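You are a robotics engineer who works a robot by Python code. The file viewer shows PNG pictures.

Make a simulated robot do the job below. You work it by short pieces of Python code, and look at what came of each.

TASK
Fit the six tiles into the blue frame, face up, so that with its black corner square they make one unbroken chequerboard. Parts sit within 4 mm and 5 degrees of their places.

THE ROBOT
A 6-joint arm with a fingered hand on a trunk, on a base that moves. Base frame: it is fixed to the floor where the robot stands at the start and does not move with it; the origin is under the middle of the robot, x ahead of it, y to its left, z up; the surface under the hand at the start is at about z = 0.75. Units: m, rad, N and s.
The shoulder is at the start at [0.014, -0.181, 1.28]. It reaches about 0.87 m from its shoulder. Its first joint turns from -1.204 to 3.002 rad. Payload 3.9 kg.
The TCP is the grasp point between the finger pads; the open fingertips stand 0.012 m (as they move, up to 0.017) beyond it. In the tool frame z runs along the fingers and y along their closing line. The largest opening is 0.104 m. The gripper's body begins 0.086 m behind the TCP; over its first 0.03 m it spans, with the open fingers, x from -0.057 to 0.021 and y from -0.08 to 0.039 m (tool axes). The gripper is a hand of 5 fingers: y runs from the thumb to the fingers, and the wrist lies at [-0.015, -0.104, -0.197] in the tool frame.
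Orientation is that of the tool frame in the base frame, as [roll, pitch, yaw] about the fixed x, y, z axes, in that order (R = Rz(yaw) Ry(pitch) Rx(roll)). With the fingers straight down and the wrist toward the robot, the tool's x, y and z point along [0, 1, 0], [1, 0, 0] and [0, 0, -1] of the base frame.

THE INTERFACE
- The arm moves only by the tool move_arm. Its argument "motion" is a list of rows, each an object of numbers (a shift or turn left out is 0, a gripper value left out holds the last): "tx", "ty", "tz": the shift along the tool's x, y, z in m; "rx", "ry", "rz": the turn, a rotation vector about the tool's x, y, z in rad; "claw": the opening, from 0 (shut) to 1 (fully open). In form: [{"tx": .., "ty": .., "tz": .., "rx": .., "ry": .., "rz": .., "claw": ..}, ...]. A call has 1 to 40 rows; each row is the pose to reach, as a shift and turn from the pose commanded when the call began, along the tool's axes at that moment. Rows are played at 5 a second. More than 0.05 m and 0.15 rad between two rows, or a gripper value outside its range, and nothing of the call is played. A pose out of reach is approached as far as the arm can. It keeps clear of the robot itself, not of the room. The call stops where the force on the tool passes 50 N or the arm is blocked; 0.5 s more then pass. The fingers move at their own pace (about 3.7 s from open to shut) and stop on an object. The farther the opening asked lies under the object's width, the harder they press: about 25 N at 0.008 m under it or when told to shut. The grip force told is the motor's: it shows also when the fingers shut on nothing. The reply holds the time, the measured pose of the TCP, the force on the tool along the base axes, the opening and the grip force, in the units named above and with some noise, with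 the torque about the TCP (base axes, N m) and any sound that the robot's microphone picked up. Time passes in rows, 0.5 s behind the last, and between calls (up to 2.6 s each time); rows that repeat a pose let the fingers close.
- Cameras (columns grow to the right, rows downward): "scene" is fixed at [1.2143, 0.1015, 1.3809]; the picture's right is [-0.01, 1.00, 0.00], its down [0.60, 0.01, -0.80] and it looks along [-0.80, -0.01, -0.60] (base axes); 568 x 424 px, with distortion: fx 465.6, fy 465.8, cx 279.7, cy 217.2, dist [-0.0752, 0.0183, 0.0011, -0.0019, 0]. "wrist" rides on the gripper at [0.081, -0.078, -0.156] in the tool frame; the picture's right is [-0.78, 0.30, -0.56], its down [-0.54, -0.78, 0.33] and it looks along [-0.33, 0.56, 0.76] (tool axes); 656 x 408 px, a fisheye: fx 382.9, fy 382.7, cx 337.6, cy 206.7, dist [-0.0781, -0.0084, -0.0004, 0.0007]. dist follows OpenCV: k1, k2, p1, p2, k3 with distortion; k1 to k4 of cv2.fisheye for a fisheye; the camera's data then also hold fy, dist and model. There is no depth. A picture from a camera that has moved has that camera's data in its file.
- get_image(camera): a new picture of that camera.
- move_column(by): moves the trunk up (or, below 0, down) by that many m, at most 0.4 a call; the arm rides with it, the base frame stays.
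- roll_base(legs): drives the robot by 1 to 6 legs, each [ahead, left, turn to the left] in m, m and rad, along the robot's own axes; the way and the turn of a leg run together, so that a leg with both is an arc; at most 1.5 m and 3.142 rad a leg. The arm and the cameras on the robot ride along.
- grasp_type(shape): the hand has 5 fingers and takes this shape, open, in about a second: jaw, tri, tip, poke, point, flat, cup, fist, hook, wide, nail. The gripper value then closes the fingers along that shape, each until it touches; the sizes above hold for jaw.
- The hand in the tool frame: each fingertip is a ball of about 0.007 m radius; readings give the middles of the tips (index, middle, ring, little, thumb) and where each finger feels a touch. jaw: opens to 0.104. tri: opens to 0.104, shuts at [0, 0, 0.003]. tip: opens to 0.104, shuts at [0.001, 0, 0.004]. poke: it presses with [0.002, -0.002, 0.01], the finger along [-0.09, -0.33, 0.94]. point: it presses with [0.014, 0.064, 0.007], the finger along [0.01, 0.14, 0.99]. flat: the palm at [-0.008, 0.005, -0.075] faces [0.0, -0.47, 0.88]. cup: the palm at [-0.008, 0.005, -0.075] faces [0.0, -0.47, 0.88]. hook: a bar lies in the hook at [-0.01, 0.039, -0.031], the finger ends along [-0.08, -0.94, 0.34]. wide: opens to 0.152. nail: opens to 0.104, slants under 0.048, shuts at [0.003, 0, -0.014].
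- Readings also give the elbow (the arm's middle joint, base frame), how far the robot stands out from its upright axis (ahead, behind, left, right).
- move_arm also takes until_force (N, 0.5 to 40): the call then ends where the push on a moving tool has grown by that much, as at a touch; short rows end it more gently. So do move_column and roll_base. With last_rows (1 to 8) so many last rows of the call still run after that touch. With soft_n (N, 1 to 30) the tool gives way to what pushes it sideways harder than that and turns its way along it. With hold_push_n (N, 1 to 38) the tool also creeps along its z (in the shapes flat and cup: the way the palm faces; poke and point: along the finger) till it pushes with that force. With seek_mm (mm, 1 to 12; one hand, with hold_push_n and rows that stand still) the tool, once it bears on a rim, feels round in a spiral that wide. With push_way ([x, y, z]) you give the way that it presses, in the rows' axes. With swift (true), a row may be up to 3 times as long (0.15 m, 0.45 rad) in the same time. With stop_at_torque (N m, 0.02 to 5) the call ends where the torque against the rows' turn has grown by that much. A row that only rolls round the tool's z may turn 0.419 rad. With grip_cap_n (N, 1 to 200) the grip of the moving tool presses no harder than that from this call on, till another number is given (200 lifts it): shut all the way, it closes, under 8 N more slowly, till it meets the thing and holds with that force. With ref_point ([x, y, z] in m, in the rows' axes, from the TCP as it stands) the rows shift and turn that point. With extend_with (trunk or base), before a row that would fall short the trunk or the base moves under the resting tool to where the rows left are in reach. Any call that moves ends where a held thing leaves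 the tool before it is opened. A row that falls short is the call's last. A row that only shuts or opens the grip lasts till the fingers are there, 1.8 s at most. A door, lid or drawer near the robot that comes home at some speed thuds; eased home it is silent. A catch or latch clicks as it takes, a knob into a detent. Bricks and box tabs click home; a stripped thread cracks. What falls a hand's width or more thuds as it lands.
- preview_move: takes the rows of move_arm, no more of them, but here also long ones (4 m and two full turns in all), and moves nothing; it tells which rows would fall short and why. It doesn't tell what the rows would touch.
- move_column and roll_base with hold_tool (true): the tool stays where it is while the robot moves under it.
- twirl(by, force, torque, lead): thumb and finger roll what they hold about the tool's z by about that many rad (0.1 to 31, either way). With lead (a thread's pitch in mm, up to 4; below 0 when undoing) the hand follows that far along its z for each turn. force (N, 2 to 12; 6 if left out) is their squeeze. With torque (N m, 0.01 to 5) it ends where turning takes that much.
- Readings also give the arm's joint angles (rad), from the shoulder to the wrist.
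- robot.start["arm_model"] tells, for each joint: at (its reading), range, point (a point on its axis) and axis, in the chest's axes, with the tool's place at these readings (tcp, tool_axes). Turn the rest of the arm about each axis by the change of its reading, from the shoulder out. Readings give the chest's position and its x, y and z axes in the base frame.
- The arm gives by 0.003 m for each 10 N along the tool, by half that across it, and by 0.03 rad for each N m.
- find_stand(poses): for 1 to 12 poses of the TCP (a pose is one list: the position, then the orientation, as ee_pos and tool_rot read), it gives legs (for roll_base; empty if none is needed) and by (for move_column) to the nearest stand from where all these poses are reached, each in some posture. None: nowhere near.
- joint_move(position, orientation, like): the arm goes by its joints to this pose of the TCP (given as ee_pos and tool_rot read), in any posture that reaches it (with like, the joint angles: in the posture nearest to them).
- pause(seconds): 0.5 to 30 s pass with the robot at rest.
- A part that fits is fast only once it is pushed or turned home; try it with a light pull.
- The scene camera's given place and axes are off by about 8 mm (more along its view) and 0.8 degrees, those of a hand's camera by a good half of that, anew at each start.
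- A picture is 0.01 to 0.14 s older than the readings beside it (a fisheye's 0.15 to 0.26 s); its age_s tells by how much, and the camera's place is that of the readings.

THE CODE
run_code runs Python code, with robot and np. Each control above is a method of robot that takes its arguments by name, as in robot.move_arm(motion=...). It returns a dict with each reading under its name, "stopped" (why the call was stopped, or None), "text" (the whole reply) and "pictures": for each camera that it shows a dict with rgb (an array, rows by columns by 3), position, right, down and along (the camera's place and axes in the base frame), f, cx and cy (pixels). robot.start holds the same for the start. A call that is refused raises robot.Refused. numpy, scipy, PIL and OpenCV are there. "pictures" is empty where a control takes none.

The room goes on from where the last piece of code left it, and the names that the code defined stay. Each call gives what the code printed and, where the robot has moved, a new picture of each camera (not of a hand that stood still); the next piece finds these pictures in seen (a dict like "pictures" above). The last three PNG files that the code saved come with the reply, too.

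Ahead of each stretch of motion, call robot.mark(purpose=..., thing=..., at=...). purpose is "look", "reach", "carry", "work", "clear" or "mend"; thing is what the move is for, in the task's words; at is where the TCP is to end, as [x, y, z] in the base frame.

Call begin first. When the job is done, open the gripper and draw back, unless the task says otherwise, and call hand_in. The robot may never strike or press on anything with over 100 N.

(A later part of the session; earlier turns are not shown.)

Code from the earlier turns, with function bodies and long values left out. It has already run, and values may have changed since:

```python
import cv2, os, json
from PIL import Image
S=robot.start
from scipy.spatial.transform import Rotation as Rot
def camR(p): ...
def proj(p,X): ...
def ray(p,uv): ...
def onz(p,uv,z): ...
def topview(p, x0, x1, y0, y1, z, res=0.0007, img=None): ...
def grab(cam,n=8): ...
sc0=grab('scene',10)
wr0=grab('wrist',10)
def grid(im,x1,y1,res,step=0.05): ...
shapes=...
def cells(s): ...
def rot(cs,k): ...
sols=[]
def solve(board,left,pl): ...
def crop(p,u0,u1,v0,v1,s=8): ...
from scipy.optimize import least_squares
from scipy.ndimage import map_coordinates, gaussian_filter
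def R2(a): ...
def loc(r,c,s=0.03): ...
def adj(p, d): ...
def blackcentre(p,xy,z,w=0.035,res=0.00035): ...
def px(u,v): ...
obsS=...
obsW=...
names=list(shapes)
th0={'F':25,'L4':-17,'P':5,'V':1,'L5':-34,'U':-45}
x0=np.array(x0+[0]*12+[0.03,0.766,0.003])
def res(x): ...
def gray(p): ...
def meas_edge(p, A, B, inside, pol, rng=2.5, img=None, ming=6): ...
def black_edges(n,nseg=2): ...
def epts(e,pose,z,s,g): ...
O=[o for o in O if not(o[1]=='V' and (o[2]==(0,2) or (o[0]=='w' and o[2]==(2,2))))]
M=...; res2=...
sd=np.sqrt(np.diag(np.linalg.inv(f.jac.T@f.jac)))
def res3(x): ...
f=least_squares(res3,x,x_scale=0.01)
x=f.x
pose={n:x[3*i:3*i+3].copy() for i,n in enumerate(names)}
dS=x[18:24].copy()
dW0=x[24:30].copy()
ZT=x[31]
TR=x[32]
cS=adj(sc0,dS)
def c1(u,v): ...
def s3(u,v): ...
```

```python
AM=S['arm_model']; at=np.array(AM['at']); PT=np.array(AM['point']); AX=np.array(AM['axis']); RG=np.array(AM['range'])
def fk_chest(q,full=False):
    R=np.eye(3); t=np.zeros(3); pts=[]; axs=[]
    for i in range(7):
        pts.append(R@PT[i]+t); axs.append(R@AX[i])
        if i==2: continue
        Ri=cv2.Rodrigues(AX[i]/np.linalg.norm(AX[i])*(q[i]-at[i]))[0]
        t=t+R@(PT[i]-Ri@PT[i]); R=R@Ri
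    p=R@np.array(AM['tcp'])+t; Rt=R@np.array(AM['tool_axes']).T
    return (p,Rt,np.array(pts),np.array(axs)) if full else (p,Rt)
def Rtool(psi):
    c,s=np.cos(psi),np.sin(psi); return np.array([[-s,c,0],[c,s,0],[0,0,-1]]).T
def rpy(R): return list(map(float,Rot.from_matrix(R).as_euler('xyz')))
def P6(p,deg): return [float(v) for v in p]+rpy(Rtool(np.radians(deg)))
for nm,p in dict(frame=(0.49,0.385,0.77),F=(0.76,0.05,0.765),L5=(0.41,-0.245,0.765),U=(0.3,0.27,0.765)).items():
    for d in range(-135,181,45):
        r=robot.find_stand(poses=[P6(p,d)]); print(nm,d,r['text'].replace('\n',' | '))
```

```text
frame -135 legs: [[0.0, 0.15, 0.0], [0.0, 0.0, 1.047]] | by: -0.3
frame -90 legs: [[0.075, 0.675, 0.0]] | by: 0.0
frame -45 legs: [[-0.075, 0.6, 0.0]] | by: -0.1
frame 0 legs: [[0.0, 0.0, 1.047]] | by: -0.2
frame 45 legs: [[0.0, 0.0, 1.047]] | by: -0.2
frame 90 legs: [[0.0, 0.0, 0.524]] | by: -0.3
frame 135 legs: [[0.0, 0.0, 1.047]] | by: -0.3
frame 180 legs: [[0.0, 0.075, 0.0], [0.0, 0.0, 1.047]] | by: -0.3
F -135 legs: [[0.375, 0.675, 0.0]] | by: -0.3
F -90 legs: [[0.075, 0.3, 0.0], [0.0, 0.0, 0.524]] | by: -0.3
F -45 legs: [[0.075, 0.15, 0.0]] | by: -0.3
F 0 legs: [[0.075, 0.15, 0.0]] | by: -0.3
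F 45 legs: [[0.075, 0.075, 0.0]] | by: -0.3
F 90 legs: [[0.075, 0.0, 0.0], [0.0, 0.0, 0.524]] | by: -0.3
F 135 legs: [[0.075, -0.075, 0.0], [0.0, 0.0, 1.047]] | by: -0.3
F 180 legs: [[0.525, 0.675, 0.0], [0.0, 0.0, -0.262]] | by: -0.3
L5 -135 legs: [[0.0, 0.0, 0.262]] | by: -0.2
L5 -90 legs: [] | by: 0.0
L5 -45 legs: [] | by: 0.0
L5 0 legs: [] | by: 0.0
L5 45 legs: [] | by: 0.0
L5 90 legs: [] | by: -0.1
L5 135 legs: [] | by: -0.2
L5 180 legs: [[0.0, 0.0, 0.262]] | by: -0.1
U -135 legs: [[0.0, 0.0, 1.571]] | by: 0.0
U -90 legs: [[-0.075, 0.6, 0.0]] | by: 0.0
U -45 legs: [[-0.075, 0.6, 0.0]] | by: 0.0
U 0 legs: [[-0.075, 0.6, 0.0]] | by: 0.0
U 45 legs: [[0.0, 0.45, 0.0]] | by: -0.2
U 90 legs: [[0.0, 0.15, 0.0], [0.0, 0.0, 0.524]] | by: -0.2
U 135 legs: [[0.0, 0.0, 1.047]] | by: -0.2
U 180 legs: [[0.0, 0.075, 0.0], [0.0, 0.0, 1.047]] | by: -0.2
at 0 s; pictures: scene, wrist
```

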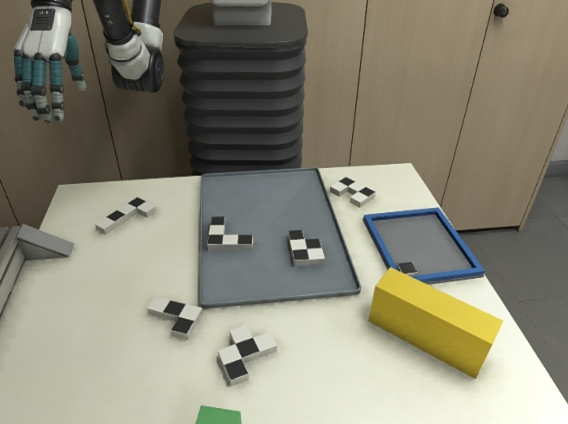

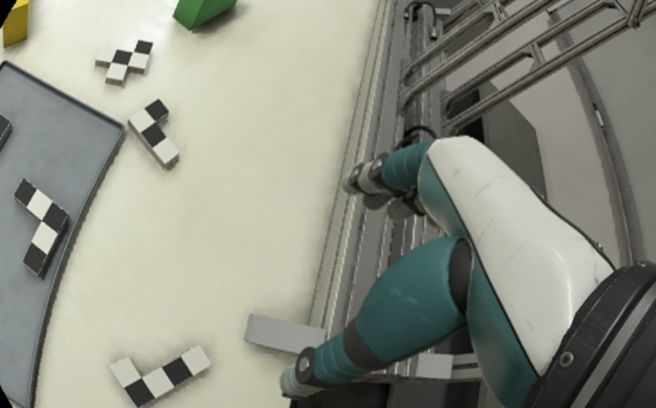

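```python
print('table corners',onz(cS,[s3(176,556),s3(1232,489),s3(1700,1215)],0.749).round(3))
print('tray near',onz(cS,[s3(605,522),s3(955,505)],0.76).round(3))
print('cabinet foot',onz(cS,[s3(1370,697),s3(1560,693)],0).round(3),'wall',onz(cS,[s3(1630,530),s3(1700,525)],0).round(3))
for z in(0.9,0.95,1.0,1.05): print(z,onz(cS,[s3(523,100),s3(922,85),s3(720,122),s3(600,10),s3(880,8)],z).round(3).tolist())
IDX=[0,1,3,4,5,6]
def ik(p,R,q0,n=40):
    q=np.array(q0,float)
    for it in range(n):
        pp,Rt,pts,axs=fk_chest(q,True)
        e=np.r_[p-pp,0.2*cv2.Rodrigues(R@Rt.T)[0].ravel()]
        if np.linalg.norm(e)<2e-4: return q,True
        J=np.r_[np.cross(axs,pp-pts).T,0.2*axs.T][:,IDX]
        dq=J.T@np.linalg.solve(J@J.T+1e-5*np.eye(6),e); m=np.abs(dq).max()
        q[IDX]+=dq*min(1,0.4/m); q=np.clip(q,RG[:,0],RG[:,1])
    return q,False
CH0=np.array(S['chest position']); CA0=np.array(S['chest axes']).T
def chest(st):
    Rz=Rot.from_euler('z',st[2],degrees=True).as_matrix()
    return Rz@CH0+[st[0],st[1],st[3]],Rz@CA0
rs=np.random.RandomState(0)
def ik_all(st,p,deg,ns=6):
    c,A=chest(st); pc=A.T@(np.array(p)-c); Rc=A.T@Rtool(np.radians(deg)); out=[]
    for q5,q7 in((0,0),(1.5,-1.5),(-1.5,1.5),(1.5,1.5),(-1.5,-1.5),(0,2.5),(0,-2.5)):
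        q,ok=ik(pc,Rc,[0.4,0.5,0,1.2,q5,-1.0,q7],25)
        if ok and q[5]<0: return q
    return None
import time; t=time.time()
pts_={'frame':(0.49,0.385,0.77),'F':(0.76,0.05,0.765),'L4':(0.68,-0.09,0.765),'L5':(0.39,-0.235,0.765),'U':(0.3,0.27,0.765),'V':(0.47,-0.03,0.77),'P':(0.51,0.15,0.77)}
for st in((0,0,0,-0.1),(0,0,45,-0.15),(0,0.05,70,-0.15),(0.0,0.05,95,-0.15)):
    print(st)
    for nm,p in pts_.items():
        print('  %5s'%nm,''.join(('|' if d%90==0 else '')+('#' if ik_all(st,p,d) is not None else '.') for d in range(-180,180,15)))
print(time.time()-t)
```

```text
table corners [[ 0.289 -0.439  0.749]
 [ 0.165  0.436  0.749]
 [ 0.846  0.532  0.749]]
tray near [[ 0.25  -0.095  0.76 ]
 [ 0.216  0.191  0.76 ]]
cabinet foot [[-0.461  0.923  0.   ]
 [-0.477  1.237  0.   ]] wall [[-0.962  1.569  0.   ]
 [-0.986  1.719  0.   ]]
0.9 [[-0.425, -0.277, 0.9], [-0.499, 0.183, 0.9], [-0.346, -0.044, 0.9], [-0.852, -0.253, 0.9], [-0.878, 0.138, 0.9]]
0.95 [[-0.254, -0.237, 0.95], [-0.32, 0.175, 0.95], [-0.183, -0.029, 0.95], [-0.636, -0.216, 0.95], [-0.66, 0.134, 0.95]]
1.0 [[-0.083, -0.197, 1.0], [-0.142, 0.166, 1.0], [-0.021, -0.013, 1.0], [-0.421, -0.179, 1.0], [-0.441, 0.131, 1.0]]
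1.05 [[0.088, -0.157, 1.05], [0.037, 0.158, 1.05], [0.142, 0.002, 1.05], [-0.205, -0.141, 1.05], [-0.223, 0.127, 1.05]]
(0, 0, 0, -0.1)
  frame |......|......|......|......
      F |......|......|......|......
     L4 |......|....##|####..|......
     L5 |.....#|######|######|#.....
      U |......|......|......|......
      V |......|......|....##|##....
      P |......|......|......|......
(0, 0, 45, -0.15)
  frame |......|......|..####|####..
      F |......|..####|######|......
     L4 |......|.#####|######|###...
     L5 |......|......|......|......
      U |......|......|......|......
      V |......|...###|##....|...###
      P |......|...###|######|####..
(0, 0.05, 70, -0.15)
  frame |......|....##|######|#####.
      F |.....#|###...|......|#.....
     L4 |##....|......|......|....##
     L5 |......|......|......|......
      U |......|......|....##|..####
      V |......|......|......|......
      P |##....|..#..#|......|......
(0.0, 0.05, 95, -0.15)
  frame |###...|......|......|......
      F |......|......|......|......
     L4 |......|......|......|......
     L5 |......|......|......|......
      U |....#.|......|##....|......
      V |......|......|......|......
      P |......|......|......|......
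28.181737661361694
at 0 s; pictures: none, as the robot has not moved
```

```python
im=crop(sc0,420,568,140,260,9); Image.fromarray(np.clip((im/255.)**0.7*255*1.1,0,255).astype(np.uint8)).save('c1.png')
im=crop(sc0,140,360,0,190,6); Image.fromarray(np.clip((im/255.)**0.6*255*1.1,0,255).astype(np.uint8)).save('c2.png')
print(S['text'])
print([m for m in dir(robot) if not m.startswith('_')])
```

```text
time: 0.0
ee_pos: [0.4934, -0.2516, 1.0654]
tool_rot: [-3.14, 0.0, 1.571]
contact_force: [-0.7, 0.0, -0.3]
torque: [-0.01, -0.01, 0.01]
finger_gap: 0.1039
grasp_force: 0.2
shape: jaw
fingertips: [[0.0063, 0.0575, 0.0029], [-0.0111, 0.0592, 0.0041], [-0.0279, 0.0588, 0.0003], [-0.0426, 0.0575, -0.0186], [-0.0003, -0.0587, 0.0021]]
joint angles: [0.562, 0.101, 0.0, 2.084, 0.108, -1.981, 0.052]
elbow: [0.2091, -0.217, 1.015]
trunk travel left (down, up): [-0.383, 0.075]
robot x, y, heading: [0.0007, 0.0005, -0.005]
stands out: [0.57, 0.303, 0.284, 0.314]
chest position: [-0.0243, -0.0034, 1.2801]
chest axes: [[0.9999, 0.0, -0.0171], [0.0, 1.0, 0.0022], [0.0171, -0.0022, 0.9999]]
['Refused', 'start']
at 0 s; pictures: c1.png, c2.png
```

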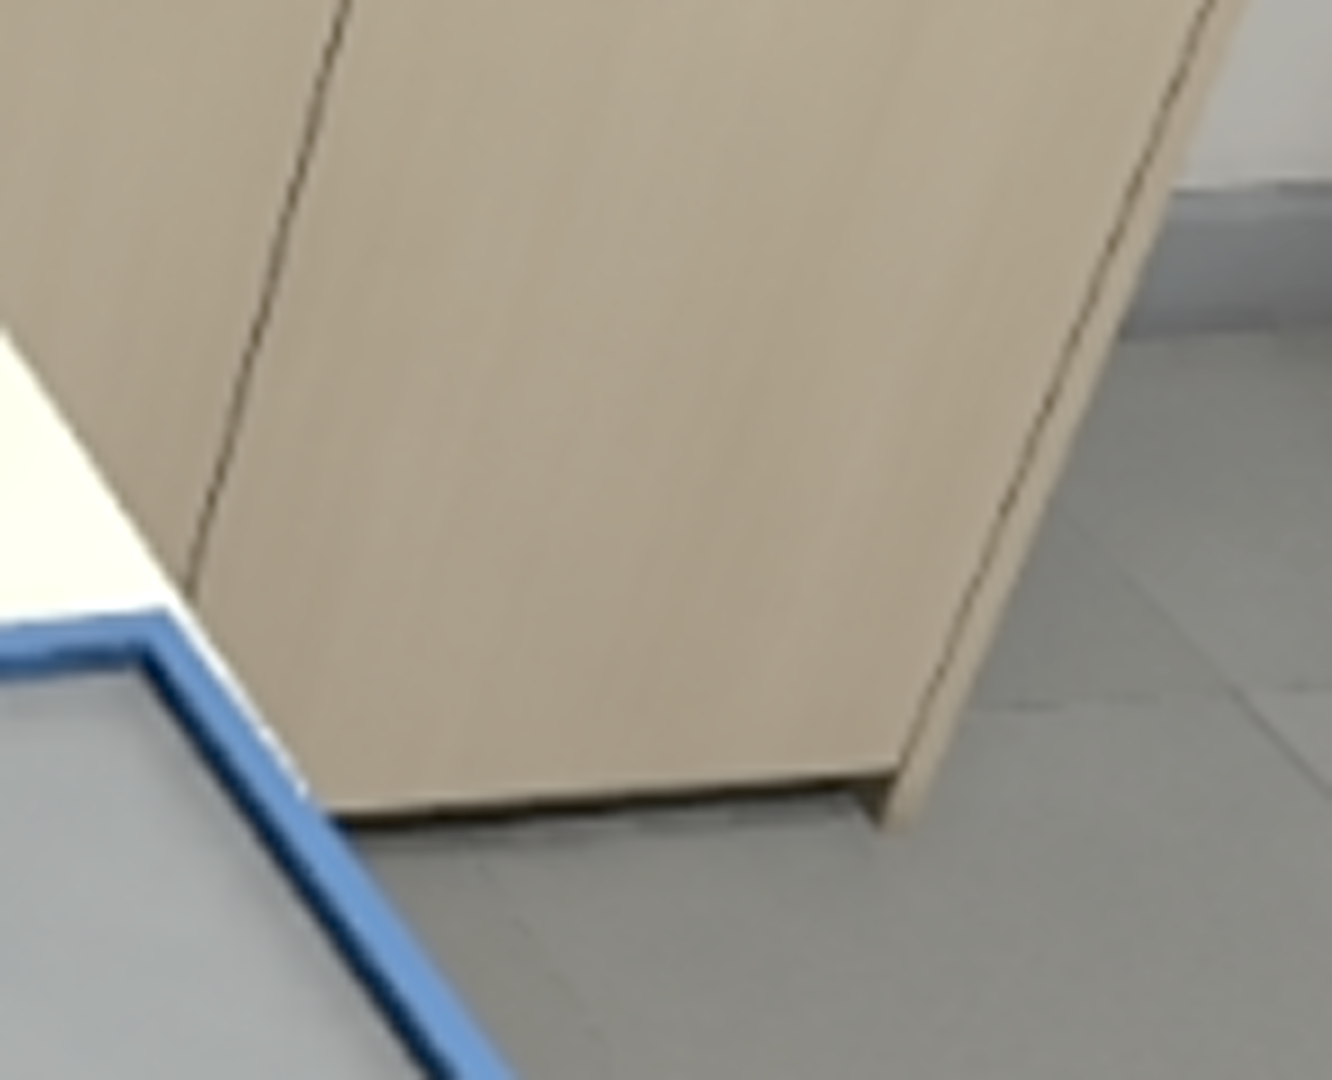

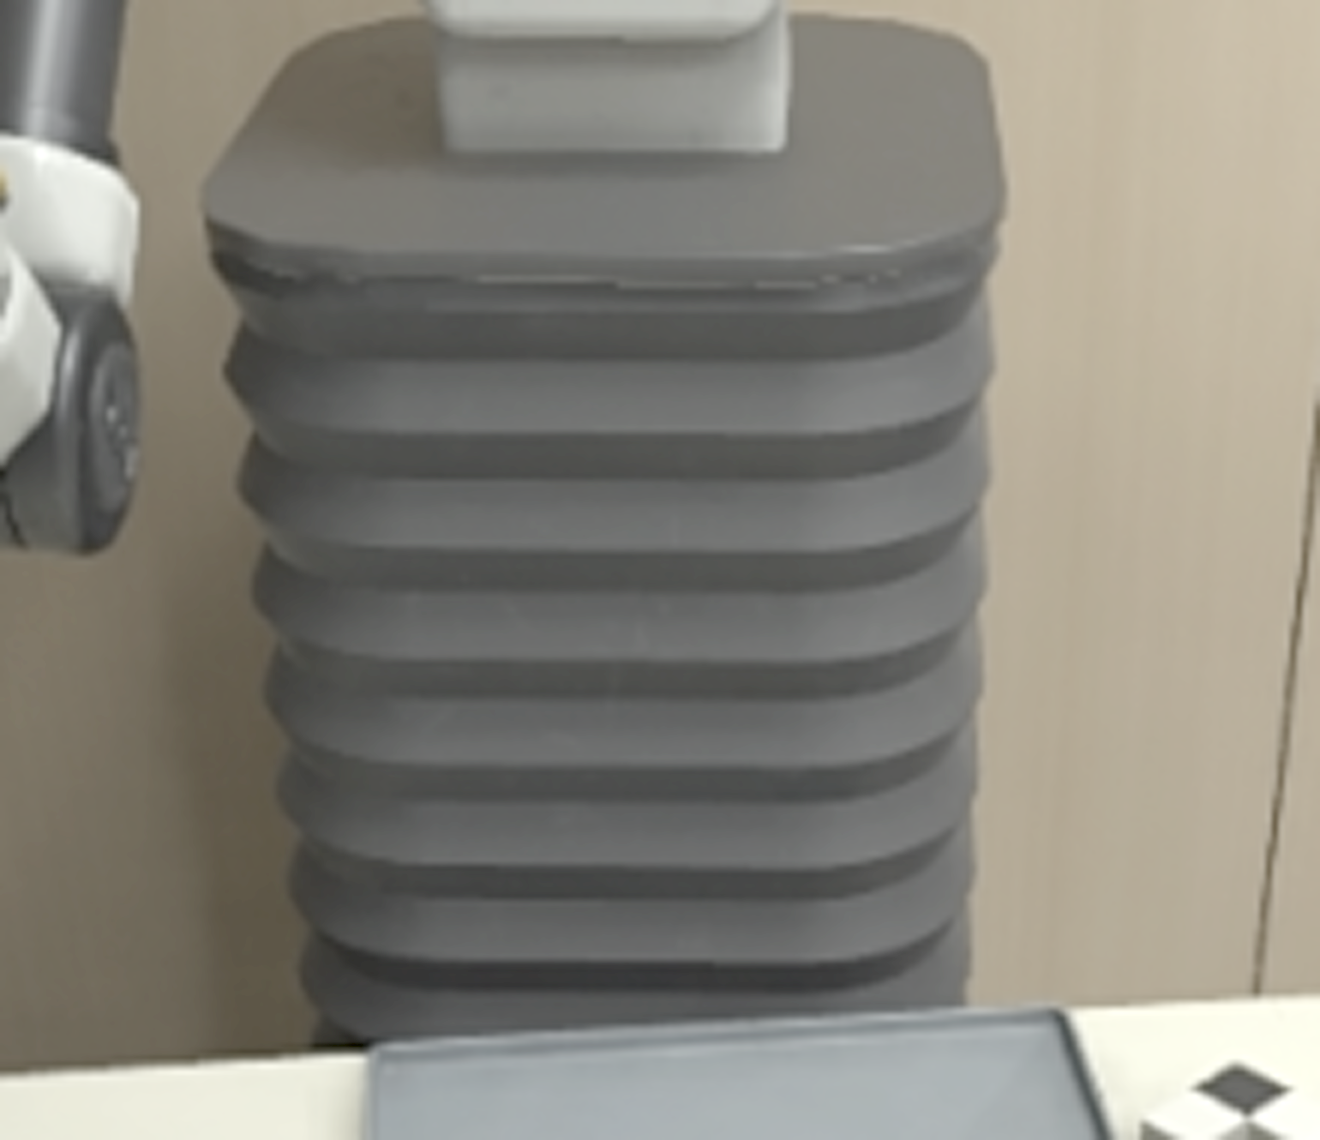

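```python
def cc(u,v): return [420+(u+.5)/9-.5,140+(v+.5)/9-.5]
a=onz(cS,[cc(330,812),cc(898,766)],0.05); print(a,np.degrees(np.arctan2(a[0,0]-a[1,0],a[1,1]-a[0,1])))
print(onz(cS,[cc(900,828)],0))
a=onz(cS,[cc(1000,710),cc(1330,688)],0); print(a,np.degrees(np.arctan2(a[0,0]-a[1,0],a[1,1]-a[0,1])))
# door seams: equal widths give the plane's direction
seams=[s3(55,675),s3(365,535),s3(1050,495),s3(1325,615),cc(898,766)]
v=ray(cS,seams); c=cS['position']; foot=onz(cS,[cc(885,828)],0)[0]
for ang in(2,4,6,8,10):
    n=np.array([np.cos(np.radians(ang)),np.sin(np.radians(ang)),0]); t=((foot-c)@n)/(v@n); X=c+v*t[:,None]
    w=X@np.array([-n[1],n[0],0]); print(ang,round(foot@n,3),np.diff(w).round(3))
def c2(u,v): return [140+(u+.5)/6-.5,(v+.5)/6-.5]
for z in(1.03,1.04,1.05,1.06): print(z,onz(cS,[c2(203,195),c2(1005,185),c2(600,252),c2(420,17),c2(800,14),c2(265,238),c2(960,232),c2(300,48),c2(970,42)],z)[:,:2].round(3).tolist())
```

```text
[[-0.41624799  0.89680229  0.05      ]
 [-0.46035637  1.21152939  0.05      ]] 7.977928911691813
[[-0.47069971  1.23339558  0.        ]]
[[-0.57373173  1.33183149  0.        ]
 [-0.59858953  1.53448613  0.        ]] 6.993021988788809
2 -0.427 [0.523 0.95  0.434 0.405]
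4 -0.384 [0.492 0.922 0.433 0.412]
6 -0.34 [0.463 0.894 0.433 0.419]
8 -0.295 [0.436 0.868 0.434 0.428]
10 -0.251 [0.411 0.843 0.434 0.437]
1.03 [[0.012, -0.176], [-0.013, 0.161], [0.087, -0.003], [-0.299, -0.127], [-0.312, 0.067], [0.071, -0.14], [0.055, 0.14], [-0.235, -0.177], [-0.259, 0.152]]
1.04 [[0.047, -0.168], [0.023, 0.159], [0.119, -0.0], [-0.255, -0.12], [-0.268, 0.068], [0.104, -0.133], [0.088, 0.139], [-0.193, -0.169], [-0.216, 0.151]]
1.05 [[0.081, -0.16], [0.058, 0.158], [0.151, 0.003], [-0.212, -0.114], [-0.224, 0.069], [0.136, -0.126], [0.121, 0.138], [-0.152, -0.161], [-0.174, 0.149]]
1.06 [[0.115, -0.152], [0.093, 0.156], [0.184, 0.006], [-0.169, -0.107], [-0.18, 0.07], [0.169, -0.119], [0.154, 0.137], [-0.11, -0.153], [-0.132, 0.148]]
at 0 s; pictures: none, as the robot has not moved
```

```python
AXn=AX/np.maximum(np.linalg.norm(AX,axis=1,keepdims=True),1e-9)
def fkb(Q):
    N=len(Q); R=np.tile(np.eye(3),(N,1,1)); t=np.zeros((N,3)); pts=[];axs=[]
    for i in range(7):
        pts.append(R@PT[i]+t); axs.append(R@AXn[i])
        if i==2: continue
        Ri=Rot.from_rotvec((Q[:,i]-at[i])[:,None]*AXn[i]).as_matrix()
        t=t+np.einsum('nij,nj->ni',R,PT[i]-Ri@PT[i]); R=R@Ri
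    return R@np.array(AM['tcp'])+t,R@np.array(AM['tool_axes']).T,np.stack(pts,1),np.stack(axs,1)
def ikb(P,R,Q0,n=30):
    Q=np.array(np.broadcast_to(Q0,(len(P),7)),float)
    for it in range(n):
        pp,Rt,pts,axs=fkb(Q)
        e=np.c_[P-pp,0.2*Rot.from_matrix(R@Rt.transpose(0,2,1)).as_rotvec()]
        J=np.concatenate([np.cross(axs,pp[:,None]-pts),0.2*axs],2).transpose(0,2,1)[:,:,IDX]
        dq=np.einsum('nji,nj->ni',J,np.linalg.solve(J@J.transpose(0,2,1)+1e-5*np.eye(6),e[...,None])[...,0])
        Q[:,IDX]+=dq*np.minimum(1,0.4/np.abs(dq).max(1,keepdims=True)); Q=np.clip(Q,RG[:,0],RG[:,1])
    return Q,np.linalg.norm(e,axis=1)<5e-4,pts
RGm=RG.copy(); RGm[3,0]=0.35
def margin(Q): return np.minimum(Q-RGm[:,0],RGm[:,1]-Q)[:,IDX].min(1)
def evalst(ST,p,deg):
    ST=np.array(ST,float); Rz=Rot.from_euler('z',ST[:,2:3],degrees=True).as_matrix()
    C=Rz@CH0+ST[:,[0,1,3]]; A=Rz@CA0; At=A.transpose(0,2,1)
    P=np.einsum('nij,nj->ni',At,np.array(p)-C); R=At@Rtool(np.radians(deg))
    rel=np.radians(deg-ST[:,2]); Q0=np.tile([0.5,0.2,0,1.3,0,-1.3,0],(len(ST),1)); Q0[:,6]=-rel*0.9
    Q,ok,pts=ikb(P,R,np.clip(Q0,RG[:,0],RG[:,1])); el=np.einsum('nij,nj->ni',A,pts[:,3])+C
    return np.where(ok,margin(Q),-1),Q,el
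FR=np.array([0.4915,0.3865,np.radians(11.2)])
def fxy(r,c,F=None):
    F=FR if F is None else F; return F[:2]+R2(F[2])@loc(r-2.5,c-2)
PL=sols[0][1]
def tpose(n,F=None):
    F=FR if F is None else F; k,r,c=PL[n]; return np.r_[fxy(r,c,F),F[2]+k*np.pi/2]
def grasp(n,r,c,rel,turn):
    tp=tpose(n); g=R2(-tp[2])@(fxy(r,c)-tp[:2]); pk=pose[n][:2]+R2(pose[n][2])@g
    d=np.degrees(tp[2]-pose[n][2]); d+=360*round((turn-d)/360); ps=np.degrees(FR[2])+rel
    return g,pk,ps-d,fxy(r,c),ps
opts=[('F',1,3,90,166),('P',0.5,0.8,0,94),('P',0.5,0.8,180,94),('L5',3.2,0,90,224),('L5',3.2,0,-90,-136),('L4',5,2.9,0,27),('L4',4.85,3,90,27),('U',3,4,90,146),('V',3.85,1,90,99),('V',3,1.85,0,99)]
hs=np.arange(-10,96,5)
for sy,tz in((0,-0.1),(0,-0.17),(0.07,-0.1),(0.07,-0.17)):
    print('--- shift',sy,'trunk',tz,'\n'+' '*22+''.join('%3d'%h for h in hs))
    ST=[(0.015-0.14*sy,sy,h,tz) for h in hs]
    for o in opts:
        g,pk,a,pl,b=grasp(*o)
        for nm,p,d in(('pick',pk,a),('place',pl,b)):
            m,Q,el=evalst(ST,np.r_[p,0.772],d); m2,_,_=evalst(ST,np.r_[p,0.83],d); m=np.minimum(m,m2)
            print('%3s %4d %5s %6.0f '%(o[0],o[3],nm,d)+''.join('  .' if v<0 else '%3d'%(v*100) for v in m))
```

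```text
--- shift 0 trunk -0.1 
                      -10 -5  0  5 10 15 20 25 30 35 40 45 50 55 60 65 70 75 80 85 90 95
  F   90  pick    -65   .  .  .  .  .  .  .  .  .  .  .  . 14 22 15 10  8 24  .  .  .  .
  F   90 place    101   .  .  .  .  .  .  .  .  . 13 25 34 44 44 45 49 57 71 75  .  .  .
  P    0  pick    -83   .  .  .  .  .  .  .  .  .  .  .  .  .  .  .  .  .  .  .  .  .  .
  P    0 place     11   .  .  .  .  .  .  .  .  .  .  .  0 11 19 27 36 46 43 38 32 29 29
  P  180  pick     97   .  .  .  .  .  5 15 14 15 18 25 35 50 44  .  .  .  .  .  .  .  .
  P  180 place    191   .  .  .  .  .  .  .  .  .  .  .  .  .  .  .  .  .  .  .  .  .  .
 L5   90  pick   -123   .  .  .  .  .  .  .  .  .  .  .  .  .  .  .  .  .  .  .  .  .  .
 L5   90 place    101   .  .  .  .  .  .  .  .  .  .  4 12 21 30 41 46 48 52 61 69 62  .
 L5  -90  pick     57  12 26 32 26  .  .  .  .  .  .  .  .  .  .  .  .  .  .  .  .  .  .
 L5  -90 place    -79   .  .  .  .  .  .  .  .  .  .  .  .  .  .  .  .  .  .  .  .  .  .
 L4    0  pick    -16   .  .  6 14 22 32 42 53 49 45 44 47  .  .  .  .  .  .  .  .  .  .
 L4    0 place     11   .  .  .  .  .  .  .  .  .  .  .  .  .  .  2 12 22 25 18 10  4  0
 L4   90  pick     74   .  .  .  .  4 40 41 43 48 59 76 96  .  .  .  .  .  .  .  .  .  .
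 L4   90 place    101   .  .  .  .  .  .  .  .  .  .  4 14 24 29 31 37 47 42 37  .  .  .
  U   90  pick    -45   .  .  .  .  .  .  .  .  .  .  .  .  .  .  .  .  .  .  .  .  .  .
  U   90 place    101   .  .  .  .  .  .  .  .  2 11 20 31 32 34 39 48 59 52  .  .  .  .
  V   90  pick      2   .  .  .  .  .  .  0 12 25 31 24 17 10  .  .  .  .  .  .  .  .  .
  V   90 place    101   .  .  .  .  .  .  .  .  .  .  3 12 21 31 40 41 45 52 61 54  .  .
  V    0  pick    -88   .  .  .  .  .  .  .  .  .  .  .  .  .  .  .  .  .  .  .  .  .  .
  V    0 place     11   .  .  .  .  .  .  .  .  .  .  .  .  .  6 15 25 35 30 24 17 13 13
--- shift 0 trunk -0.17 
                      -10 -5  0  5 10 15 20 25 30 35 40 45 50 55 60 65 70 75 80 85 90 95
  F   90  pick    -65   .  .  .  .  .  .  .  .  .  .  . 22 14  7  0  .  .  .  .  .  .  .
  F   90 place    101   .  .  .  .  .  .  .  .  8 16 24 33 30 29 30 35 44 62 66  .  .  .
  P    0  pick    -83   .  .  .  .  .  .  .  .  .  .  .  .  .  .  .  .  .  .  .  .  .  .
  P    0 place     11   .  .  .  .  .  .  .  .  .  .  .  1  9 17 26 36 34 28 21 16 12 16
  P  180  pick     97   .  .  .  .  .  2  0  .  0  3 11 24 41 35  .  .  .  .  .  .  .  .
  P  180 place    191   .  .  .  .  .  .  .  .  .  .  .  .  .  .  .  .  .  .  .  .  .  .
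 L5   90  pick   -123   .  .  .  .  .  .  .  .  .  .  .  .  .  .  .  .  .  .  .  .  .  .
 L5   90 place    101   .  .  .  .  .  .  .  .  .  .  3 11 20 30 31 30 32 37 47 60  .  .
 L5  -90  pick     57   . 17 22 17  .  .  .  .  .  .  .  .  .  .  .  .  .  .  .  .  .  .
 L5  -90 place    -79   .  .  .  .  .  .  .  .  .  .  .  .  .  .  .  .  .  .  .  .  .  .
 L4    0  pick    -16   .  .  4 12 21 31 42 36 31 27 26 35  .  .  .  .  .  .  .  .  .  .
 L4    0 place     11   .  .  .  .  .  .  .  .  .  .  .  .  .  .  . 10 16  8  .  .  .  .
 L4   90  pick     74   .  .  . 18 32 29 28 30 36 48 71  .  .  .  .  .  .  .  .  .  .  .
 L4   90 place    101   .  .  .  .  .  .  .  .  .  .  1 12 11 11 14 20 33 33  .  .  .  .
  U   90  pick    -45   .  .  .  .  .  .  .  .  .  .  .  .  .  .  .  .  .  .  .  .  .  .
  U   90 place    101   .  .  .  .  .  .  .  .  0  9 18 16 16 18 23 34 50 43  .  .  .  .
  V   90  pick      2   .  .  .  .  .  .  .  9 17 10  4  3  .  .  .  .  .  .  .  .  .  .
  V   90 place    101   .  .  .  .  .  .  .  .  .  .  1 10 20 24 23 24 29 38 51 45  .  .
  V    0  pick    -88   .  .  .  .  .  .  .  .  .  .  .  .  .  .  .  .  .  .  .  .  .  .
  V    0 place     11   .  .  .  .  .  .  .  .  .  .  .  .  .  4 13 24 21 13  6  .  .  3
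--- shift 0.07 trunk -0.1 
                      -10 -5  0  5 10 15 20 25 30 35 40 45 50 55 60 65 70 75 80 85 90 95
  F   90  pick    -65   .  .  .  .  .  .  .  .  .  .  . 19 27 20 15 14 31  .  .  .  .  .
  F   90 place    101   .  .  .  .  .  .  .  9 17 26 36 36 36 40 46 58 71 65  .  .  .  .
  P    0  pick    -83   .  .  .  .  .  .  .  .  .  .  .  .  .  .  .  .  .  .  .  .  .  .
  P    0 place     11   .  .  .  .  .  .  .  .  .  .  0  7 16 25 35 45 39 33 29 27 32  .
  P  180  pick     97   .  .  .  2 10  8  8 11 16 25 39 49 43  .  .  .  .  .  .  .  .  .
  P  180 place    191   .  .  .  .  .  .  .  .  .  .  .  .  .  .  .  .  .  .  .  .  .  4
 L5   90  pick   -123   .  .  .  .  .  .  .  .  .  .  .  .  .  .  .  .  .  .  .  .  .  .
 L5   90 place    101   .  .  .  .  .  .  .  .  .  3 11 20 30 37 38 42 50 61 54  .  .  .
 L5  -90  pick     57  25 42 46 41  .  .  .  .  .  .  .  .  .  .  .  .  .  .  .  .  .  .
 L5  -90 place    -79   .  .  .  .  .  .  .  .  .  .  .  .  .  .  .  .  .  .  .  .  .  .
 L4    0  pick    -16   3 11 19 28 37 47 58 55 52 53 59  .  .  .  .  .  .  .  .  .  .  .
 L4    0 place     11   .  .  .  .  .  .  .  .  .  .  .  .  .  .  8 20 26 18 11  5  4  .
 L4   90  pick     74   .  .  .  .  .  9 41 43 50 62 82 63  .  .  .  .  .  .  .  .  .  .
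 L4   90 place    101   .  .  .  .  .  .  .  .  .  5 16 19 21 27 37 37 31  .  .  .  .  .
  U   90  pick    -45   .  .  .  .  .  .  .  .  .  .  .  .  .  .  .  .  .  .  .  .  .  .
  U   90 place    101   .  .  .  .  .  .  .  4 13 23 23 25 29 37 50 49 43  .  .  .  .  .
  V   90  pick      2   .  .  .  .  5 17 30 34 27 20 13  .  .  .  .  .  .  .  .  .  .  .
  V   90 place    101   .  .  .  .  .  .  .  .  .  2 11 21 30 31 35 42 54 47 42  .  .  .
  V    0  pick    -88   .  .  .  .  .  .  .  .  .  .  .  .  .  .  .  .  .  .  .  .  .  .
  V    0 place     11   .  .  .  .  .  .  .  .  .  .  .  .  3 12 22 33 28 22 16 13 19  .
--- shift 0.07 trunk -0.17 
                      -10 -5  0  5 10 15 20 25 30 35 40 45 50 55 60 65 70 75 80 85 90 95
  F   90  pick    -65   .  .  .  .  .  .  .  .  .  1 26 19 12  5  0  2  .  .  .  .  .  .
  F   90 place    101   .  .  .  .  .  .  0  8 16 25 22 21 22 25 33 47 62  .  .  .  .  .
  P    0  pick    -83   .  .  .  .  .  .  .  .  .  .  .  .  .  .  .  .  .  .  .  .  .  .
  P    0 place     11   .  .  .  .  .  .  .  .  .  .  .  5 14 24 34 29 22 16 11 10  .  .
  P  180  pick     97   .  .  .  .  .  .  .  .  2 13 30 40  .  .  .  .  .  .  .  .  .  .
  P  180 place    191   .  .  .  .  .  .  .  .  .  .  .  .  .  .  .  .  .  .  .  .  .  0
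 L5   90  pick   -123   .  .  .  .  .  .  .  .  .  .  .  .  .  .  .  .  .  .  .  .  .  .
 L5   90 place    101   .  .  .  .  .  .  .  .  .  0  9 19 21 20 22 26 35 52 45  .  .  .
 L5  -90  pick     57  15 37 38  .  .  .  .  .  .  .  .  .  .  .  .  .  .  .  .  .  .  .
 L5  -90 place    -79   .  .  .  .  .  .  .  .  .  .  .  .  .  .  .  .  .  .  .  .  .  .
 L4    0  pick    -16   1  9 17 27 37 46 41 37 34 36 50  .  .  .  .  .  .  .  .  .  .  .
 L4    0 place     11   .  .  .  .  .  .  .  .  .  .  .  .  .  .  6 16  7  .  .  .  .  .
 L4   90  pick     74   .  .  .  . 24 29 28 31 39 55 84  .  .  .  .  .  .  .  .  .  .  .
 L4   90 place    101   .  .  .  .  .  .  .  .  .  3  1  1  4 10 22 27 21  .  .  .  .  .
  U   90  pick    -45   .  .  .  .  .  .  .  .  .  .  .  .  .  .  .  .  .  .  .  .  .  .
  U   90 place    101   .  .  .  .  .  .  .  2  9  8  7  9 14 23 40 40  .  .  .  .  .  .
  V   90  pick      2   .  .  .  .  2 14 17 12 10  7  .  .  .  .  .  .  .  .  .  .  .  .
  V   90 place    101   .  .  .  .  .  .  .  .  .  0  9 14 13 14 18 26 41 38  .  .  .  .
  V    0  pick    -88   .  .  .  .  .  .  .  .  .  .  .  .  .  .  .  .  .  .  .  .  .  .
  V    0 place     11   .  .  .  .  .  .  .  .  .  .  .  .  0 10 21 18 10  2  .  .  .  .
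at 0 s; pictures: none, as the robot has not moved
```

```python
def evalR(ST,p,Rw,seeds=None):
    ST=np.array(ST,float); Rz=Rot.from_euler('z',ST[:,2:3],degrees=True).as_matrix()
    C=Rz@CH0+ST[:,[0,1,3]]; A=Rz@CA0; At=A.transpose(0,2,1)
    P=np.einsum('nij,nj->ni',At,np.array(p)-C); R=At@Rw
    best=np.full(len(ST),-1.); BQ=np.zeros((len(ST),7)); BE=np.zeros((len(ST),3))
    W=P+R@np.array([-0.015,-0.104,-0.197]); sel=np.nonzero(np.linalg.norm(W-PT[1],axis=1)<0.645)[0]
    if not len(sel): return best,BQ,BE
    for s in seeds or([0.3,0.1,0,1.3,0,-1.3,0],[0.3,0.1,0,1.3,.6,-1.5,-2],[0.3,0.1,0,1.3,-.6,-1.5,2]):
        Q,ok,pts=ikb(P[sel],R[sel],s,22); m=np.where(ok,margin(Q),-1); u=m>best[sel]; i=sel[u]
        best[i]=m[u]; BQ[i]=Q[u]; BE[i]=(np.einsum('nij,nj->ni',A[sel],pts[:,3])+C[sel])[u]
    return best,BQ,BE
ST=np.array([(0.015-0.14*sy,sy,h,tz) for sy in(-0.14,-0.07,0,0.07,0.14,0.21,0.3) for tz in(0.06,0,-0.05,-0.1,-0.2) for h in range(-30,121,5)])
def report(nm,p,Rw):
    m,Q,el=evalR(ST,np.r_[p,0.772],Rw); m2,_,_=evalR(ST,np.r_[p,0.81],Rw); m=np.minimum(m,m2); print(nm)
    for sy in np.unique(ST[:,1]):
        s='  sy %5.2f '%sy
        for tz in np.unique(ST[:,3])[::-1]:
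            i=np.nonzero((ST[:,1]==sy)&(ST[:,3]==tz))[0]; j=i[np.argmax(m[i])]
            s+=' %5.2f:'%tz+('    .     ' if m[j]<0 else ' h%4d m%3d'%(ST[j,2],m[j]*100))
        print(s)
    j=np.argmax(m); print('  best',ST[j],Q[j].round(2),el[j].round(2))
t=time.time()
for o,w in((('U',3,4,90,146),0),(('L5',3.2,0,90,224),0),(('L5',3.2,0,-90,-136),1),(('P',0.5,0.8,0,94),0)):
    g,pk,a,pl,b=grasp(*o); report('%s %s %.0f'%(o,w,(a,b)[w]),(pk,pl)[w],Rtool(np.radians((a,b)[w])))
print(time.time()-t)
```

```text
('U', 3, 4, 90, 146) 0 -45
  sy -0.14   0.06: h  85 m 15  0.00: h  75 m  5 -0.05:    .      -0.10:    .      -0.20:    .     
  sy -0.07   0.06: h  80 m 13  0.00: h  75 m  4 -0.05:    .      -0.10:    .      -0.20:    .     
  sy  0.00   0.06: h  80 m 12  0.00: h  75 m  4 -0.05:    .      -0.10:    .      -0.20:    .     
  sy  0.07   0.06: h  80 m 13  0.00: h  75 m  6 -0.05:    .      -0.10:    .      -0.20:    .     
  sy  0.14   0.06: h  80 m 17  0.00: h  75 m 10 -0.05: h  75 m  2 -0.10:    .      -0.20:    .     
  sy  0.21   0.06: h  80 m 22  0.00: h  75 m 14 -0.05: h  70 m  6 -0.10: h  70 m  3 -0.20:    .     
  sy  0.30   0.06: h  75 m 35  0.00: h  70 m 25 -0.05: h  65 m 14 -0.10: h  60 m  5 -0.20:    .     
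  best [-2.7e-02  3.0e-01  7.5e+01  6.0e-02] [-0.71 -0.04  0.    1.94 -0.59 -1.56  2.18] [0.09 0.08 1.07]
('L5', 3.2, 0, 90, 224) 0 -123
  sy -0.14   0.06: h  70 m 25  0.00:    .      -0.05:    .      -0.10:    .      -0.20:    .     
  sy -0.07   0.06: h  65 m 15  0.00: h  55 m 14 -0.05:    .      -0.10:    .      -0.20:    .     
  sy  0.00   0.06: h   0 m 15  0.00: h  -5 m  6 -0.05: h -10 m  1 -0.10:    .      -0.20:    .     
  sy  0.07   0.06: h  -5 m 22  0.00: h -10 m 13 -0.05: h -15 m  8 -0.10:    .      -0.20:    .     
  sy  0.14   0.06: h -10 m 32  0.00: h -15 m 23 -0.05: h -20 m 16 -0.10: h -20 m  7 -0.20:    .     
  sy  0.21   0.06: h   0 m 33  0.00: h -15 m 29 -0.05: h -20 m 25 -0.10: h -25 m 20 -0.20: h -30 m  7
  sy  0.30   0.06: h  30 m 52  0.00: h  25 m 39 -0.05: h  -5 m 25 -0.10: h -15 m 26 -0.20: h -25 m 20
  best [-2.7e-02  3.0e-01  3.0e+01  6.0e-02] [-0.21  0.84  0.    1.    0.51 -1.43  2.36] [ 0.18 -0.07  1.12]
('L5', 3.2, 0, -90, -136) 1 -79
  sy -0.14   0.06:    .       0.00:    .      -0.05:    .      -0.10:    .      -0.20:    .     
  sy -0.07   0.06:    .       0.00:    .      -0.05:    .      -0.10:    .      -0.20:    .     
  sy  0.00   0.06: h 115 m  5  0.00:    .      -0.05:    .      -0.10:    .      -0.20:    .     
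  sy  0.07   0.06: h  90 m  7  0.00:    .      -0.05: h 110 m  0 -0.10:    .      -0.20:    .     
  sy  0.14   0.06: h  75 m  7  0.00: h  60 m  6 -0.05:    .      -0.10:    .      -0.20:    .     
  sy  0.21   0.06: h  60 m 13  0.00: h  45 m 12 -0.05: h  40 m  3 -0.10:    .      -0.20:    .     
  sy  0.30   0.06: h  45 m 20  0.00: h  40 m  9 -0.05: h  35 m  4 -0.10:    .      -0.20:    .     
  best [-2.7e-02  3.0e-01  4.5e+01  6.0e-02] [ 0.52 -0.15  0.    0.73 -0.62 -1.68  2.33] [0.21 0.35 1.07]
('P', 0.5, 0.8, 0, 94) 0 -83
  sy -0.14   0.06: h  75 m  8  0.00:    .      -0.05:    .      -0.10:    .      -0.20:    .     
  sy -0.07   0.06: h  60 m 13  0.00: h  50 m  6 -0.05: h  95 m  4 -0.10:    .      -0.20:    .     
  sy  0.00   0.06: h  45 m 16  0.00: h  35 m 10 -0.05: h  35 m  3 -0.10:    .      -0.20:    .     
  sy  0.07   0.06: h  40 m 21  0.00: h  30 m 11 -0.05: h  30 m  5 -0.10: h  25 m  0 -0.20:    .     
  sy  0.14   0.06: h  35 m 24  0.00: h  25 m 15 -0.05: h  25 m  9 -0.10: h  20 m  3 -0.20:    .     
  sy  0.21   0.06: h  30 m 29  0.00: h  25 m 19 -0.05: h  20 m 14 -0.10: h  15 m  8 -0.20:    .     
  sy  0.30   0.06: h  20 m 38  0.00: h  15 m 29 -0.05: h  15 m 20 -0.10: h  10 m 16 -0.20: h   5 m  4
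  best [-0.027  0.3   20.     0.06 ] [ 0.43 -0.02  0.    0.86 -0.65 -1.47  1.93] [0.2  0.2  1.05]
3.871056079864502
at 0 s; pictures: none, as the robot has not moved
```

```python
hs=np.arange(-10,106,5)
for sy,tz in((0,0.06),(0.06,0.06),(0.0,-0.06)):
    print('--- shift',sy,'trunk',tz,'\n'+' '*22+''.join('%3d'%h for h in hs))
    ST=[(0.015-0.14*sy,sy,h,tz) for h in hs]
    for o in [opts[i] for i in(0,1,3,5,7,8)]:
        g,pk,a,pl,b=grasp(*o)
        for nm,p,d in(('pick',pk,a),('place',pl,b)):
            m,Q,el=evalR(ST,np.r_[p,0.77],Rtool(np.radians(d))); m2,_,_=evalR(ST,np.r_[p,0.81],Rtool(np.radians(d))); m=np.minimum(m,m2)
            print('%3s %4d %5s %6.0f '%(o[0],o[3],nm,d)+''.join('  .' if v<0 else '%3d'%(v*100) for v in m))
def rel_rows(p0,R0,poses):
    rows=[]
    for ps in poses:
        t=R0.T@(np.array(ps[0])-p0); r=Rot.from_matrix(R0.T@ps[1]).as_rotvec()
        d=dict(zip(('tx','ty','tz','rx','ry','rz'),map(float,np.r_[t,r])))
        if len(ps)>2 and ps[2] is not None: d['claw']=float(ps[2])
        rows.append(d)
    return rows
def prev_eq(st,p,deg):
    Rz=Rot.from_euler('z',-st[2],degrees=True).as_matrix(); q=Rz@(np.array(p)-[st[0],st[1],st[3]]); R=Rtool(np.radians(deg-st[2]))
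    return robot.preview_move(motion=rel_rows(np.array(S['ee_pos']),Rtool(0),[(q+[0,0,0.04],R),(q,R)]))
for i,hh in((7,(70,75,80,85,90,95)),(3,(-5,0,5,10)),(1,(40,45,50,55))):
    g,pk,a,pl,b=grasp(*opts[i])
    for h in hh:
        st=(0.015,0,h,0.06); r=prev_eq(st,np.r_[pk,0.77],a)
        print(opts[i][0],h,evalR([st],np.r_[pk,0.77],Rtool(np.radians(a)))[1].round(2),r['text'])
```

```text
6 54 30  5  .  .  .  .  .  .  .
 L4    0 place     11   .  .  .  .  .  .  .  .  .  .  .  .  4 11 18 26 34 42 50 58 59 57 56 49
  U   90  pick    -45   .  .  .  .  .  .  .  .  .  .  .  .  .  .  .  .  4 10 13  7  2  .  .  .
  U   90 place    101   .  .  .  .  .  .  .  . 13 26 34 43 51 60 70 80 90 85 80 60 38 21  .  .
  V   90  pick      2   .  .  0  7 15 22 31 40 48 56 64 64 61 48 34 19  5  .  .  .  .  .  .  .
  V   90 place    101   .  .  .  .  .  .  .  .  .  . 18 25 33 42 50 59 69 78 89 84 79 60 39  .
--- shift 0.0 trunk -0.06 
                      -10 -5  0  5 10 15 20 25 30 35 40 45 50 55 60 65 70 75 80 85 90 95100105
  F   90  pick    -65   .  .  .  .  .  .  .  .  .  .  .  .  . 10 31 26 22 25 18  .  .  .  .  .
  F   90 place    101   .  .  .  .  .  .  .  .  .  . 14 35 44 54 59 62 68 79 86 80  .  .  .  .
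  P    0  pick    -83   .  .  .  .  .  .  .  .  0  1  .  .  .  .  .  .  .  .  .  .  .  .  .  .
  P    0 place     11   .  .  .  .  .  .  .  .  .  .  .  .  . 20 28 37 46 55 53 48 44 43 47  .
 L5   90  pick   -123   0  .  .  .  .  .  .  .  .  .  .  .  .  .  .  .  .  .  .  .  .  .  .  .
 L5   90 place    101   .  .  .  .  .  .  .  .  .  .  5 14 22 31 41 51 62 66 73 81 74 69  .  .
 L4    0  pick    -16   .  1  8 16 24 33 42 52 62 62 60 61 67  .  .  .  .  .  .  .  .  .  .  .
 L4    0 place     11   .  .  .  .  .  .  .  .  .  .  .  .  .  .  5 14 24 34 34 28 22 18 19  .
  U   90  pick    -45   .  .  .  .  .  .  .  .  .  .  .  .  .  .  .  .  .  .  .  .  .  .  .  .
  U   90 place    101   .  .  .  .  .  .  .  .  5 13 22 31 42 48 52 60 70 64 58  .  .  .  .  .
  V   90  pick      2   .  .  .  .  .  .  5 15 27 39 37 32 26 21  .  .  .  .  .  .  .  .  .  .
  V   90 place    101   .  .  .  .  .  .  .  .  .  .  6 14 22 32 42 53 59 66 72 66 61  .  .  .
U 70 [[ 0.16 -0.34  0.    1.16 -0.89 -1.69  2.17]] would fall short: row 1, 2 (row 1: the arm would meet the robot's body; short by 0.276 m and 1.571 rad; the last pose is in reach with the trunk moved by 0.05 m; with extend_with the robot looks for a place from which the rows are in reach)
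fingertips at the last pose, as now bent (base frame): [[0.338, -0.227, 0.709], [0.323, -0.221, 0.708], [0.307, -0.214, 0.712], [0.294, -0.206, 0.731], [0.382, -0.118, 0.71]]
U 75 [[ 0.13 -0.28  0.    1.23 -0.81 -1.74  2.19]] would fall short: row 1, 2 (row 1: the arm would meet the robot's body; short by 0.272 m and 1.606 rad; another posture of the arm reaches the last pose; with extend_with the robot looks for a place from which the rows are in reach)
fingertips at the last pose, as now bent (base frame): [[0.317, -0.256, 0.709], [0.302, -0.248, 0.708], [0.287, -0.24, 0.712], [0.275, -0.231, 0.731], [0.37, -0.151, 0.71]]
U 80 [[ 0.09 -0.22  0.    1.31 -0.73 -1.79  2.22]] would fall short: row 1, 2 (row 1: the arm would meet the robot's body; short by 0.27 m and 1.623 rad; another posture of the arm reaches the last pose; with extend_with the robot looks for a place from which the rows are in reach)
fingertips at the last pose, as now bent (base frame): [[0.294, -0.283, 0.709], [0.279, -0.274, 0.708], [0.265, -0.264, 0.712], [0.254, -0.254, 0.731], [0.355, -0.183, 0.71]]
U 85 [[ 0.05 -0.16  0.    1.38 -0.65 -1.84  2.26]] would fall short: row 1, 2 (row 1: the arm would meet the robot's body; short by 0.271 m and 1.658 rad; the last pose is in reach with the trunk moved by 0.05 m; with extend_with the robot looks for a place from which the rows are in reach)
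fingertips at the last pose, as now bent (base frame): [[0.268, -0.307, 0.709], [0.254, -0.297, 0.708], [0.241, -0.286, 0.712], [0.231, -0.275, 0.731], [0.338, -0.213, 0.71]]
U 90 [[-0.   -0.09  0.    1.45 -0.56 -1.89  2.31]] would fall short: row 1, 2 (row 1: the arm would meet the robot's body; short by 0.27 m and 1.641 rad; the last pose is in reach with the trunk moved by 0.05 m; with extend_with the robot looks for a place from which the rows are in reach)
fingertips at the last pose, as now bent (base frame): [[0.24, -0.329, 0.709], [0.227, -0.318, 0.708], [0.215, -0.306, 0.712], [0.206, -0.294, 0.731], [0.318, -0.242, 0.71]]
U 95 [[-0.06 -0.02  0.    1.52 -0.45 -1.94  2.38]] would fall short: row 1, 2 (row 1: the arm would meet the robot's body; short by 0.267 m and 1.606 rad; the last pose is in reach with the trunk moved by -0.25 m; with extend_with the robot looks for a place from which the rows are in reach)
fingertips at the last pose, as now bent (base frame): [[0.21, -0.349, 0.709], [0.198, -0.337, 0.708], [0.187, -0.324, 0.712], [0.179, -0.311, 0.731], [0.295, -0.269, 0.71]]
L5 -5 [[ 0.35 -0.24  0.    0.95 -0.75 -1.7   2.24]] would fall short: row 1, 2 (row 1: the arm would meet the robot's body; short by 0.246 m and 1.536 rad; another posture of the arm reaches the last pose; with extend_with the robot looks for a place from which the rows are in reach)
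fingertips at the last pose, as now bent (base frame): [[0.386, -0.26, 0.709], [0.371, -0.253, 0.708], [0.356, -0.245, 0.712], [0.343, -0.236, 0.731], [0.436, -0.154, 0.71]]
L5 0 [[ 0.3  -0.18  0.    1.05 -0.68 -1.75  2.25]] would fall short: row 1, 2 (row 1: the arm would meet the robot's body; short by 0.239 m and 1.553 rad; another posture of the arm reaches the last pose; with extend_with the robot looks for a place from which the rows are in reach)
fingertips at the last pose, as now bent (base frame): [[0.362, -0.293, 0.709], [0.347, -0.284, 0.708], [0.333, -0.275, 0.712], [0.321, -0.265, 0.731], [0.421, -0.191, 0.71]]
L5 5 [[ 0.25 -0.11  0.    1.14 -0.6  -1.8   2.27]] would fall short: row 1, 2 (row 1: the arm would meet the robot's body; short by 0.231 m and 1.501 rad; another posture of the arm reaches the last pose; with extend_with the robot looks for a place from which the rows are in reach)
fingertips at the last pose, as now bent (base frame): [[0.335, -0.323, 0.709], [0.321, -0.313, 0.708], [0.308, -0.303, 0.712], [0.297, -0.292, 0.731], [0.402, -0.227, 0.71]]
L5 10 [[ 0.19 -0.04  0.    1.22 -0.51 -1.85  2.31]] would fall short: row 1, 2 (row 1: the arm would meet the robot's body; short by 0.193 m and 1.257 rad; another posture of the arm reaches the last pose; with extend_with the robot looks for a place from which the rows are in reach)
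fingertips at the last pose, as now bent (base frame): [[0.305, -0.351, 0.709], [0.292, -0.34, 0.708], [0.28, -0.329, 0.712], [0.27, -0.317, 0.731], [0.381, -0.261, 0.71]]
P 40 [[ 0.82 -0.19  0.    0.17 -0.6  -1.49  2.52]] would fall short: row 1, 2 (row 1: the arm would meet the robot's body; short by 0.23 m and 1.536 rad; another posture of the arm reaches the last pose; with extend_with the robot looks for a place from which the rows are in reach)
fingertips at the last pose, as now bent (base frame): [[0.455, -0.258, 0.709], [0.44, -0.25, 0.708], [0.426, -0.241, 0.712], [0.414, -0.231, 0.731], [0.513, -0.156, 0.71]]
P 45 [[ 0.66 -0.13  0.    0.5  -0.56 -1.63  2.44]] would fall short: row 1, 2 (row 1: the arm would meet the robot's body; short by 0.213 m and 1.501 rad; another posture of the arm reaches the last pose; with extend_with the robot looks for a place from which the rows are in reach)
fingertips at the last pose, as now bent (base frame): [[0.431, -0.297, 0.709], [0.417, -0.287, 0.708], [0.403, -0.277, 0.712], [0.392, -0.266, 0.731], [0.497, -0.2, 0.71]]
P 50 [[ 0.56 -0.06  0.    0.67 -0.5  -1.7   2.41]] would fall short: row 1, 2 (row 1: the arm would meet the robot's body; short by 0.178 m and 1.274 rad; another posture of the arm reaches the last pose; with extend_with the robot looks for a place from which the rows are in reach)
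fingertips at the last pose, as now bent (base frame): [[0.403, -0.333, 0.709], [0.39, -0.323, 0.708], [0.377, -0.311, 0.712], [0.368, -0.299, 0.731], [0.478, -0.243, 0.71]]
P 55 [[ 0.48  0.01  0.    0.81 -0.42 -1.76  2.42]] every row is in reach
fingertips at the last pose, as now bent (base frame): [[0.372, -0.367, 0.709], [0.36, -0.355, 0.708], [0.349, -0.343, 0.712], [0.34, -0.33, 0.731], [0.455, -0.284, 0.71]]
at 0 s; pictures: scene, wrist
```

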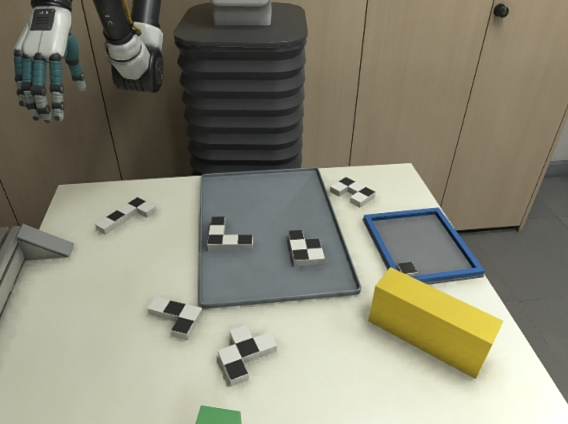

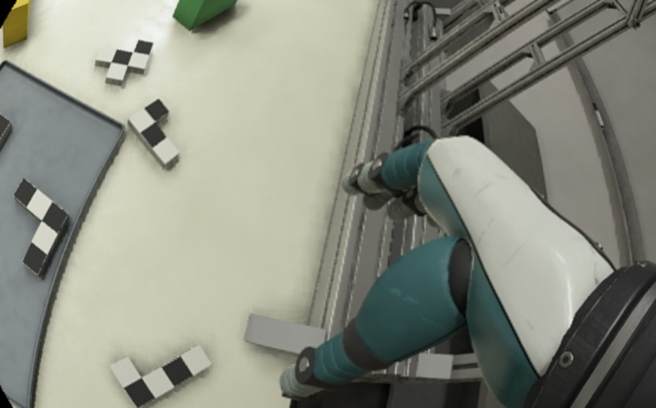

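```python
def fkw(q,c=None,A=None):
    c=CH0 if c is None else c; A=CA0 if A is None else A
    p,R,pts,_=fkb(np.atleast_2d(np.array(q,float))); return p@A.T+c,A@R,pts@A.T+c
def prevq(qs):
    Q=np.concatenate([np.linspace(a,b,7)[1:] for a,b in zip([at]+qs[:-1],qs)]); p,R,pts=fkw(Q)
    r=robot.preview_move(motion=rel_rows(np.array(S['ee_pos']),Rtool(0),list(zip(p,R)))); return r,pts[:,3]
for j1 in(0.7,0.5,0.35,0.2,0,-0.3,-0.7):
    a=np.array([j1,0.5,0,1.1,-0.3,-1.6,1.0]); Q=np.r_[np.linspace(at,a,5)[1:],[[j1,j2,0,1.1,-0.3,-1.6,1.0] for j2 in np.arange(0.46,-0.4,-0.04)]]
    p,R,pts=fkw(Q); r=robot.preview_move(motion=rel_rows(np.array(S['ee_pos']),Rtool(0),list(zip(p,R))))
    import re
    m=re.search(r'short: row (\d+)',r['text'])
    if m: i=int(m.group(1))-1; print(j1,'first short at j2',Q[i,1].round(2),'elbow',pts[i,3].round(3),r['text'].split('(')[1][:90])
    else: print(j1,r['text'][:40])
print(r.keys())
```

```text
0.7 first short at j2 -0.3 elbow [ 0.237 -0.084  1.054] row 24: the arm would meet the robot's body; short by 0.013 m and 0.017 rad; no clear post
0.5 first short at j2 -0.26 elbow [ 0.19  -0.097  1.011] row 23: the arm would meet the robot's body; short by 0.027 m and 0.035 rad; no clear post
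0.35 first short at j2 -0.18 elbow [ 0.149 -0.123  0.983] row 21: the arm would meet the robot's body; short by 0.004 m and 0.0 rad; no clear postur
0.2 first short at j2 -0.18 elbow [ 0.103 -0.123  0.966] row 21: the arm would meet the robot's body; short by 0.009 m and 0.017 rad; no clear post
0 first short at j2 -0.02 elbow [ 0.039 -0.175  0.949] row 17: the arm would meet the robot's body; short by 0.011 m and 0.017 rad; no clear post
-0.3 first short at j2 0.02 elbow [-0.06  -0.188  0.957] row 16: the arm would meet the robot's body; short by 0.025 m and 0.035 rad; no clear post
-0.7 first short at j2 0.02 elbow [-0.18  -0.188  1.011] row 16: the arm would meet the robot's body; short by 0.023 m and 0.035 rad; no clear post
dict_keys(['stopped', 'text', 'would fall short', 'fingertips at the last pose, as now bent (base frame)', 'pictures'])
at 0 s; pictures: scene, wrist
```

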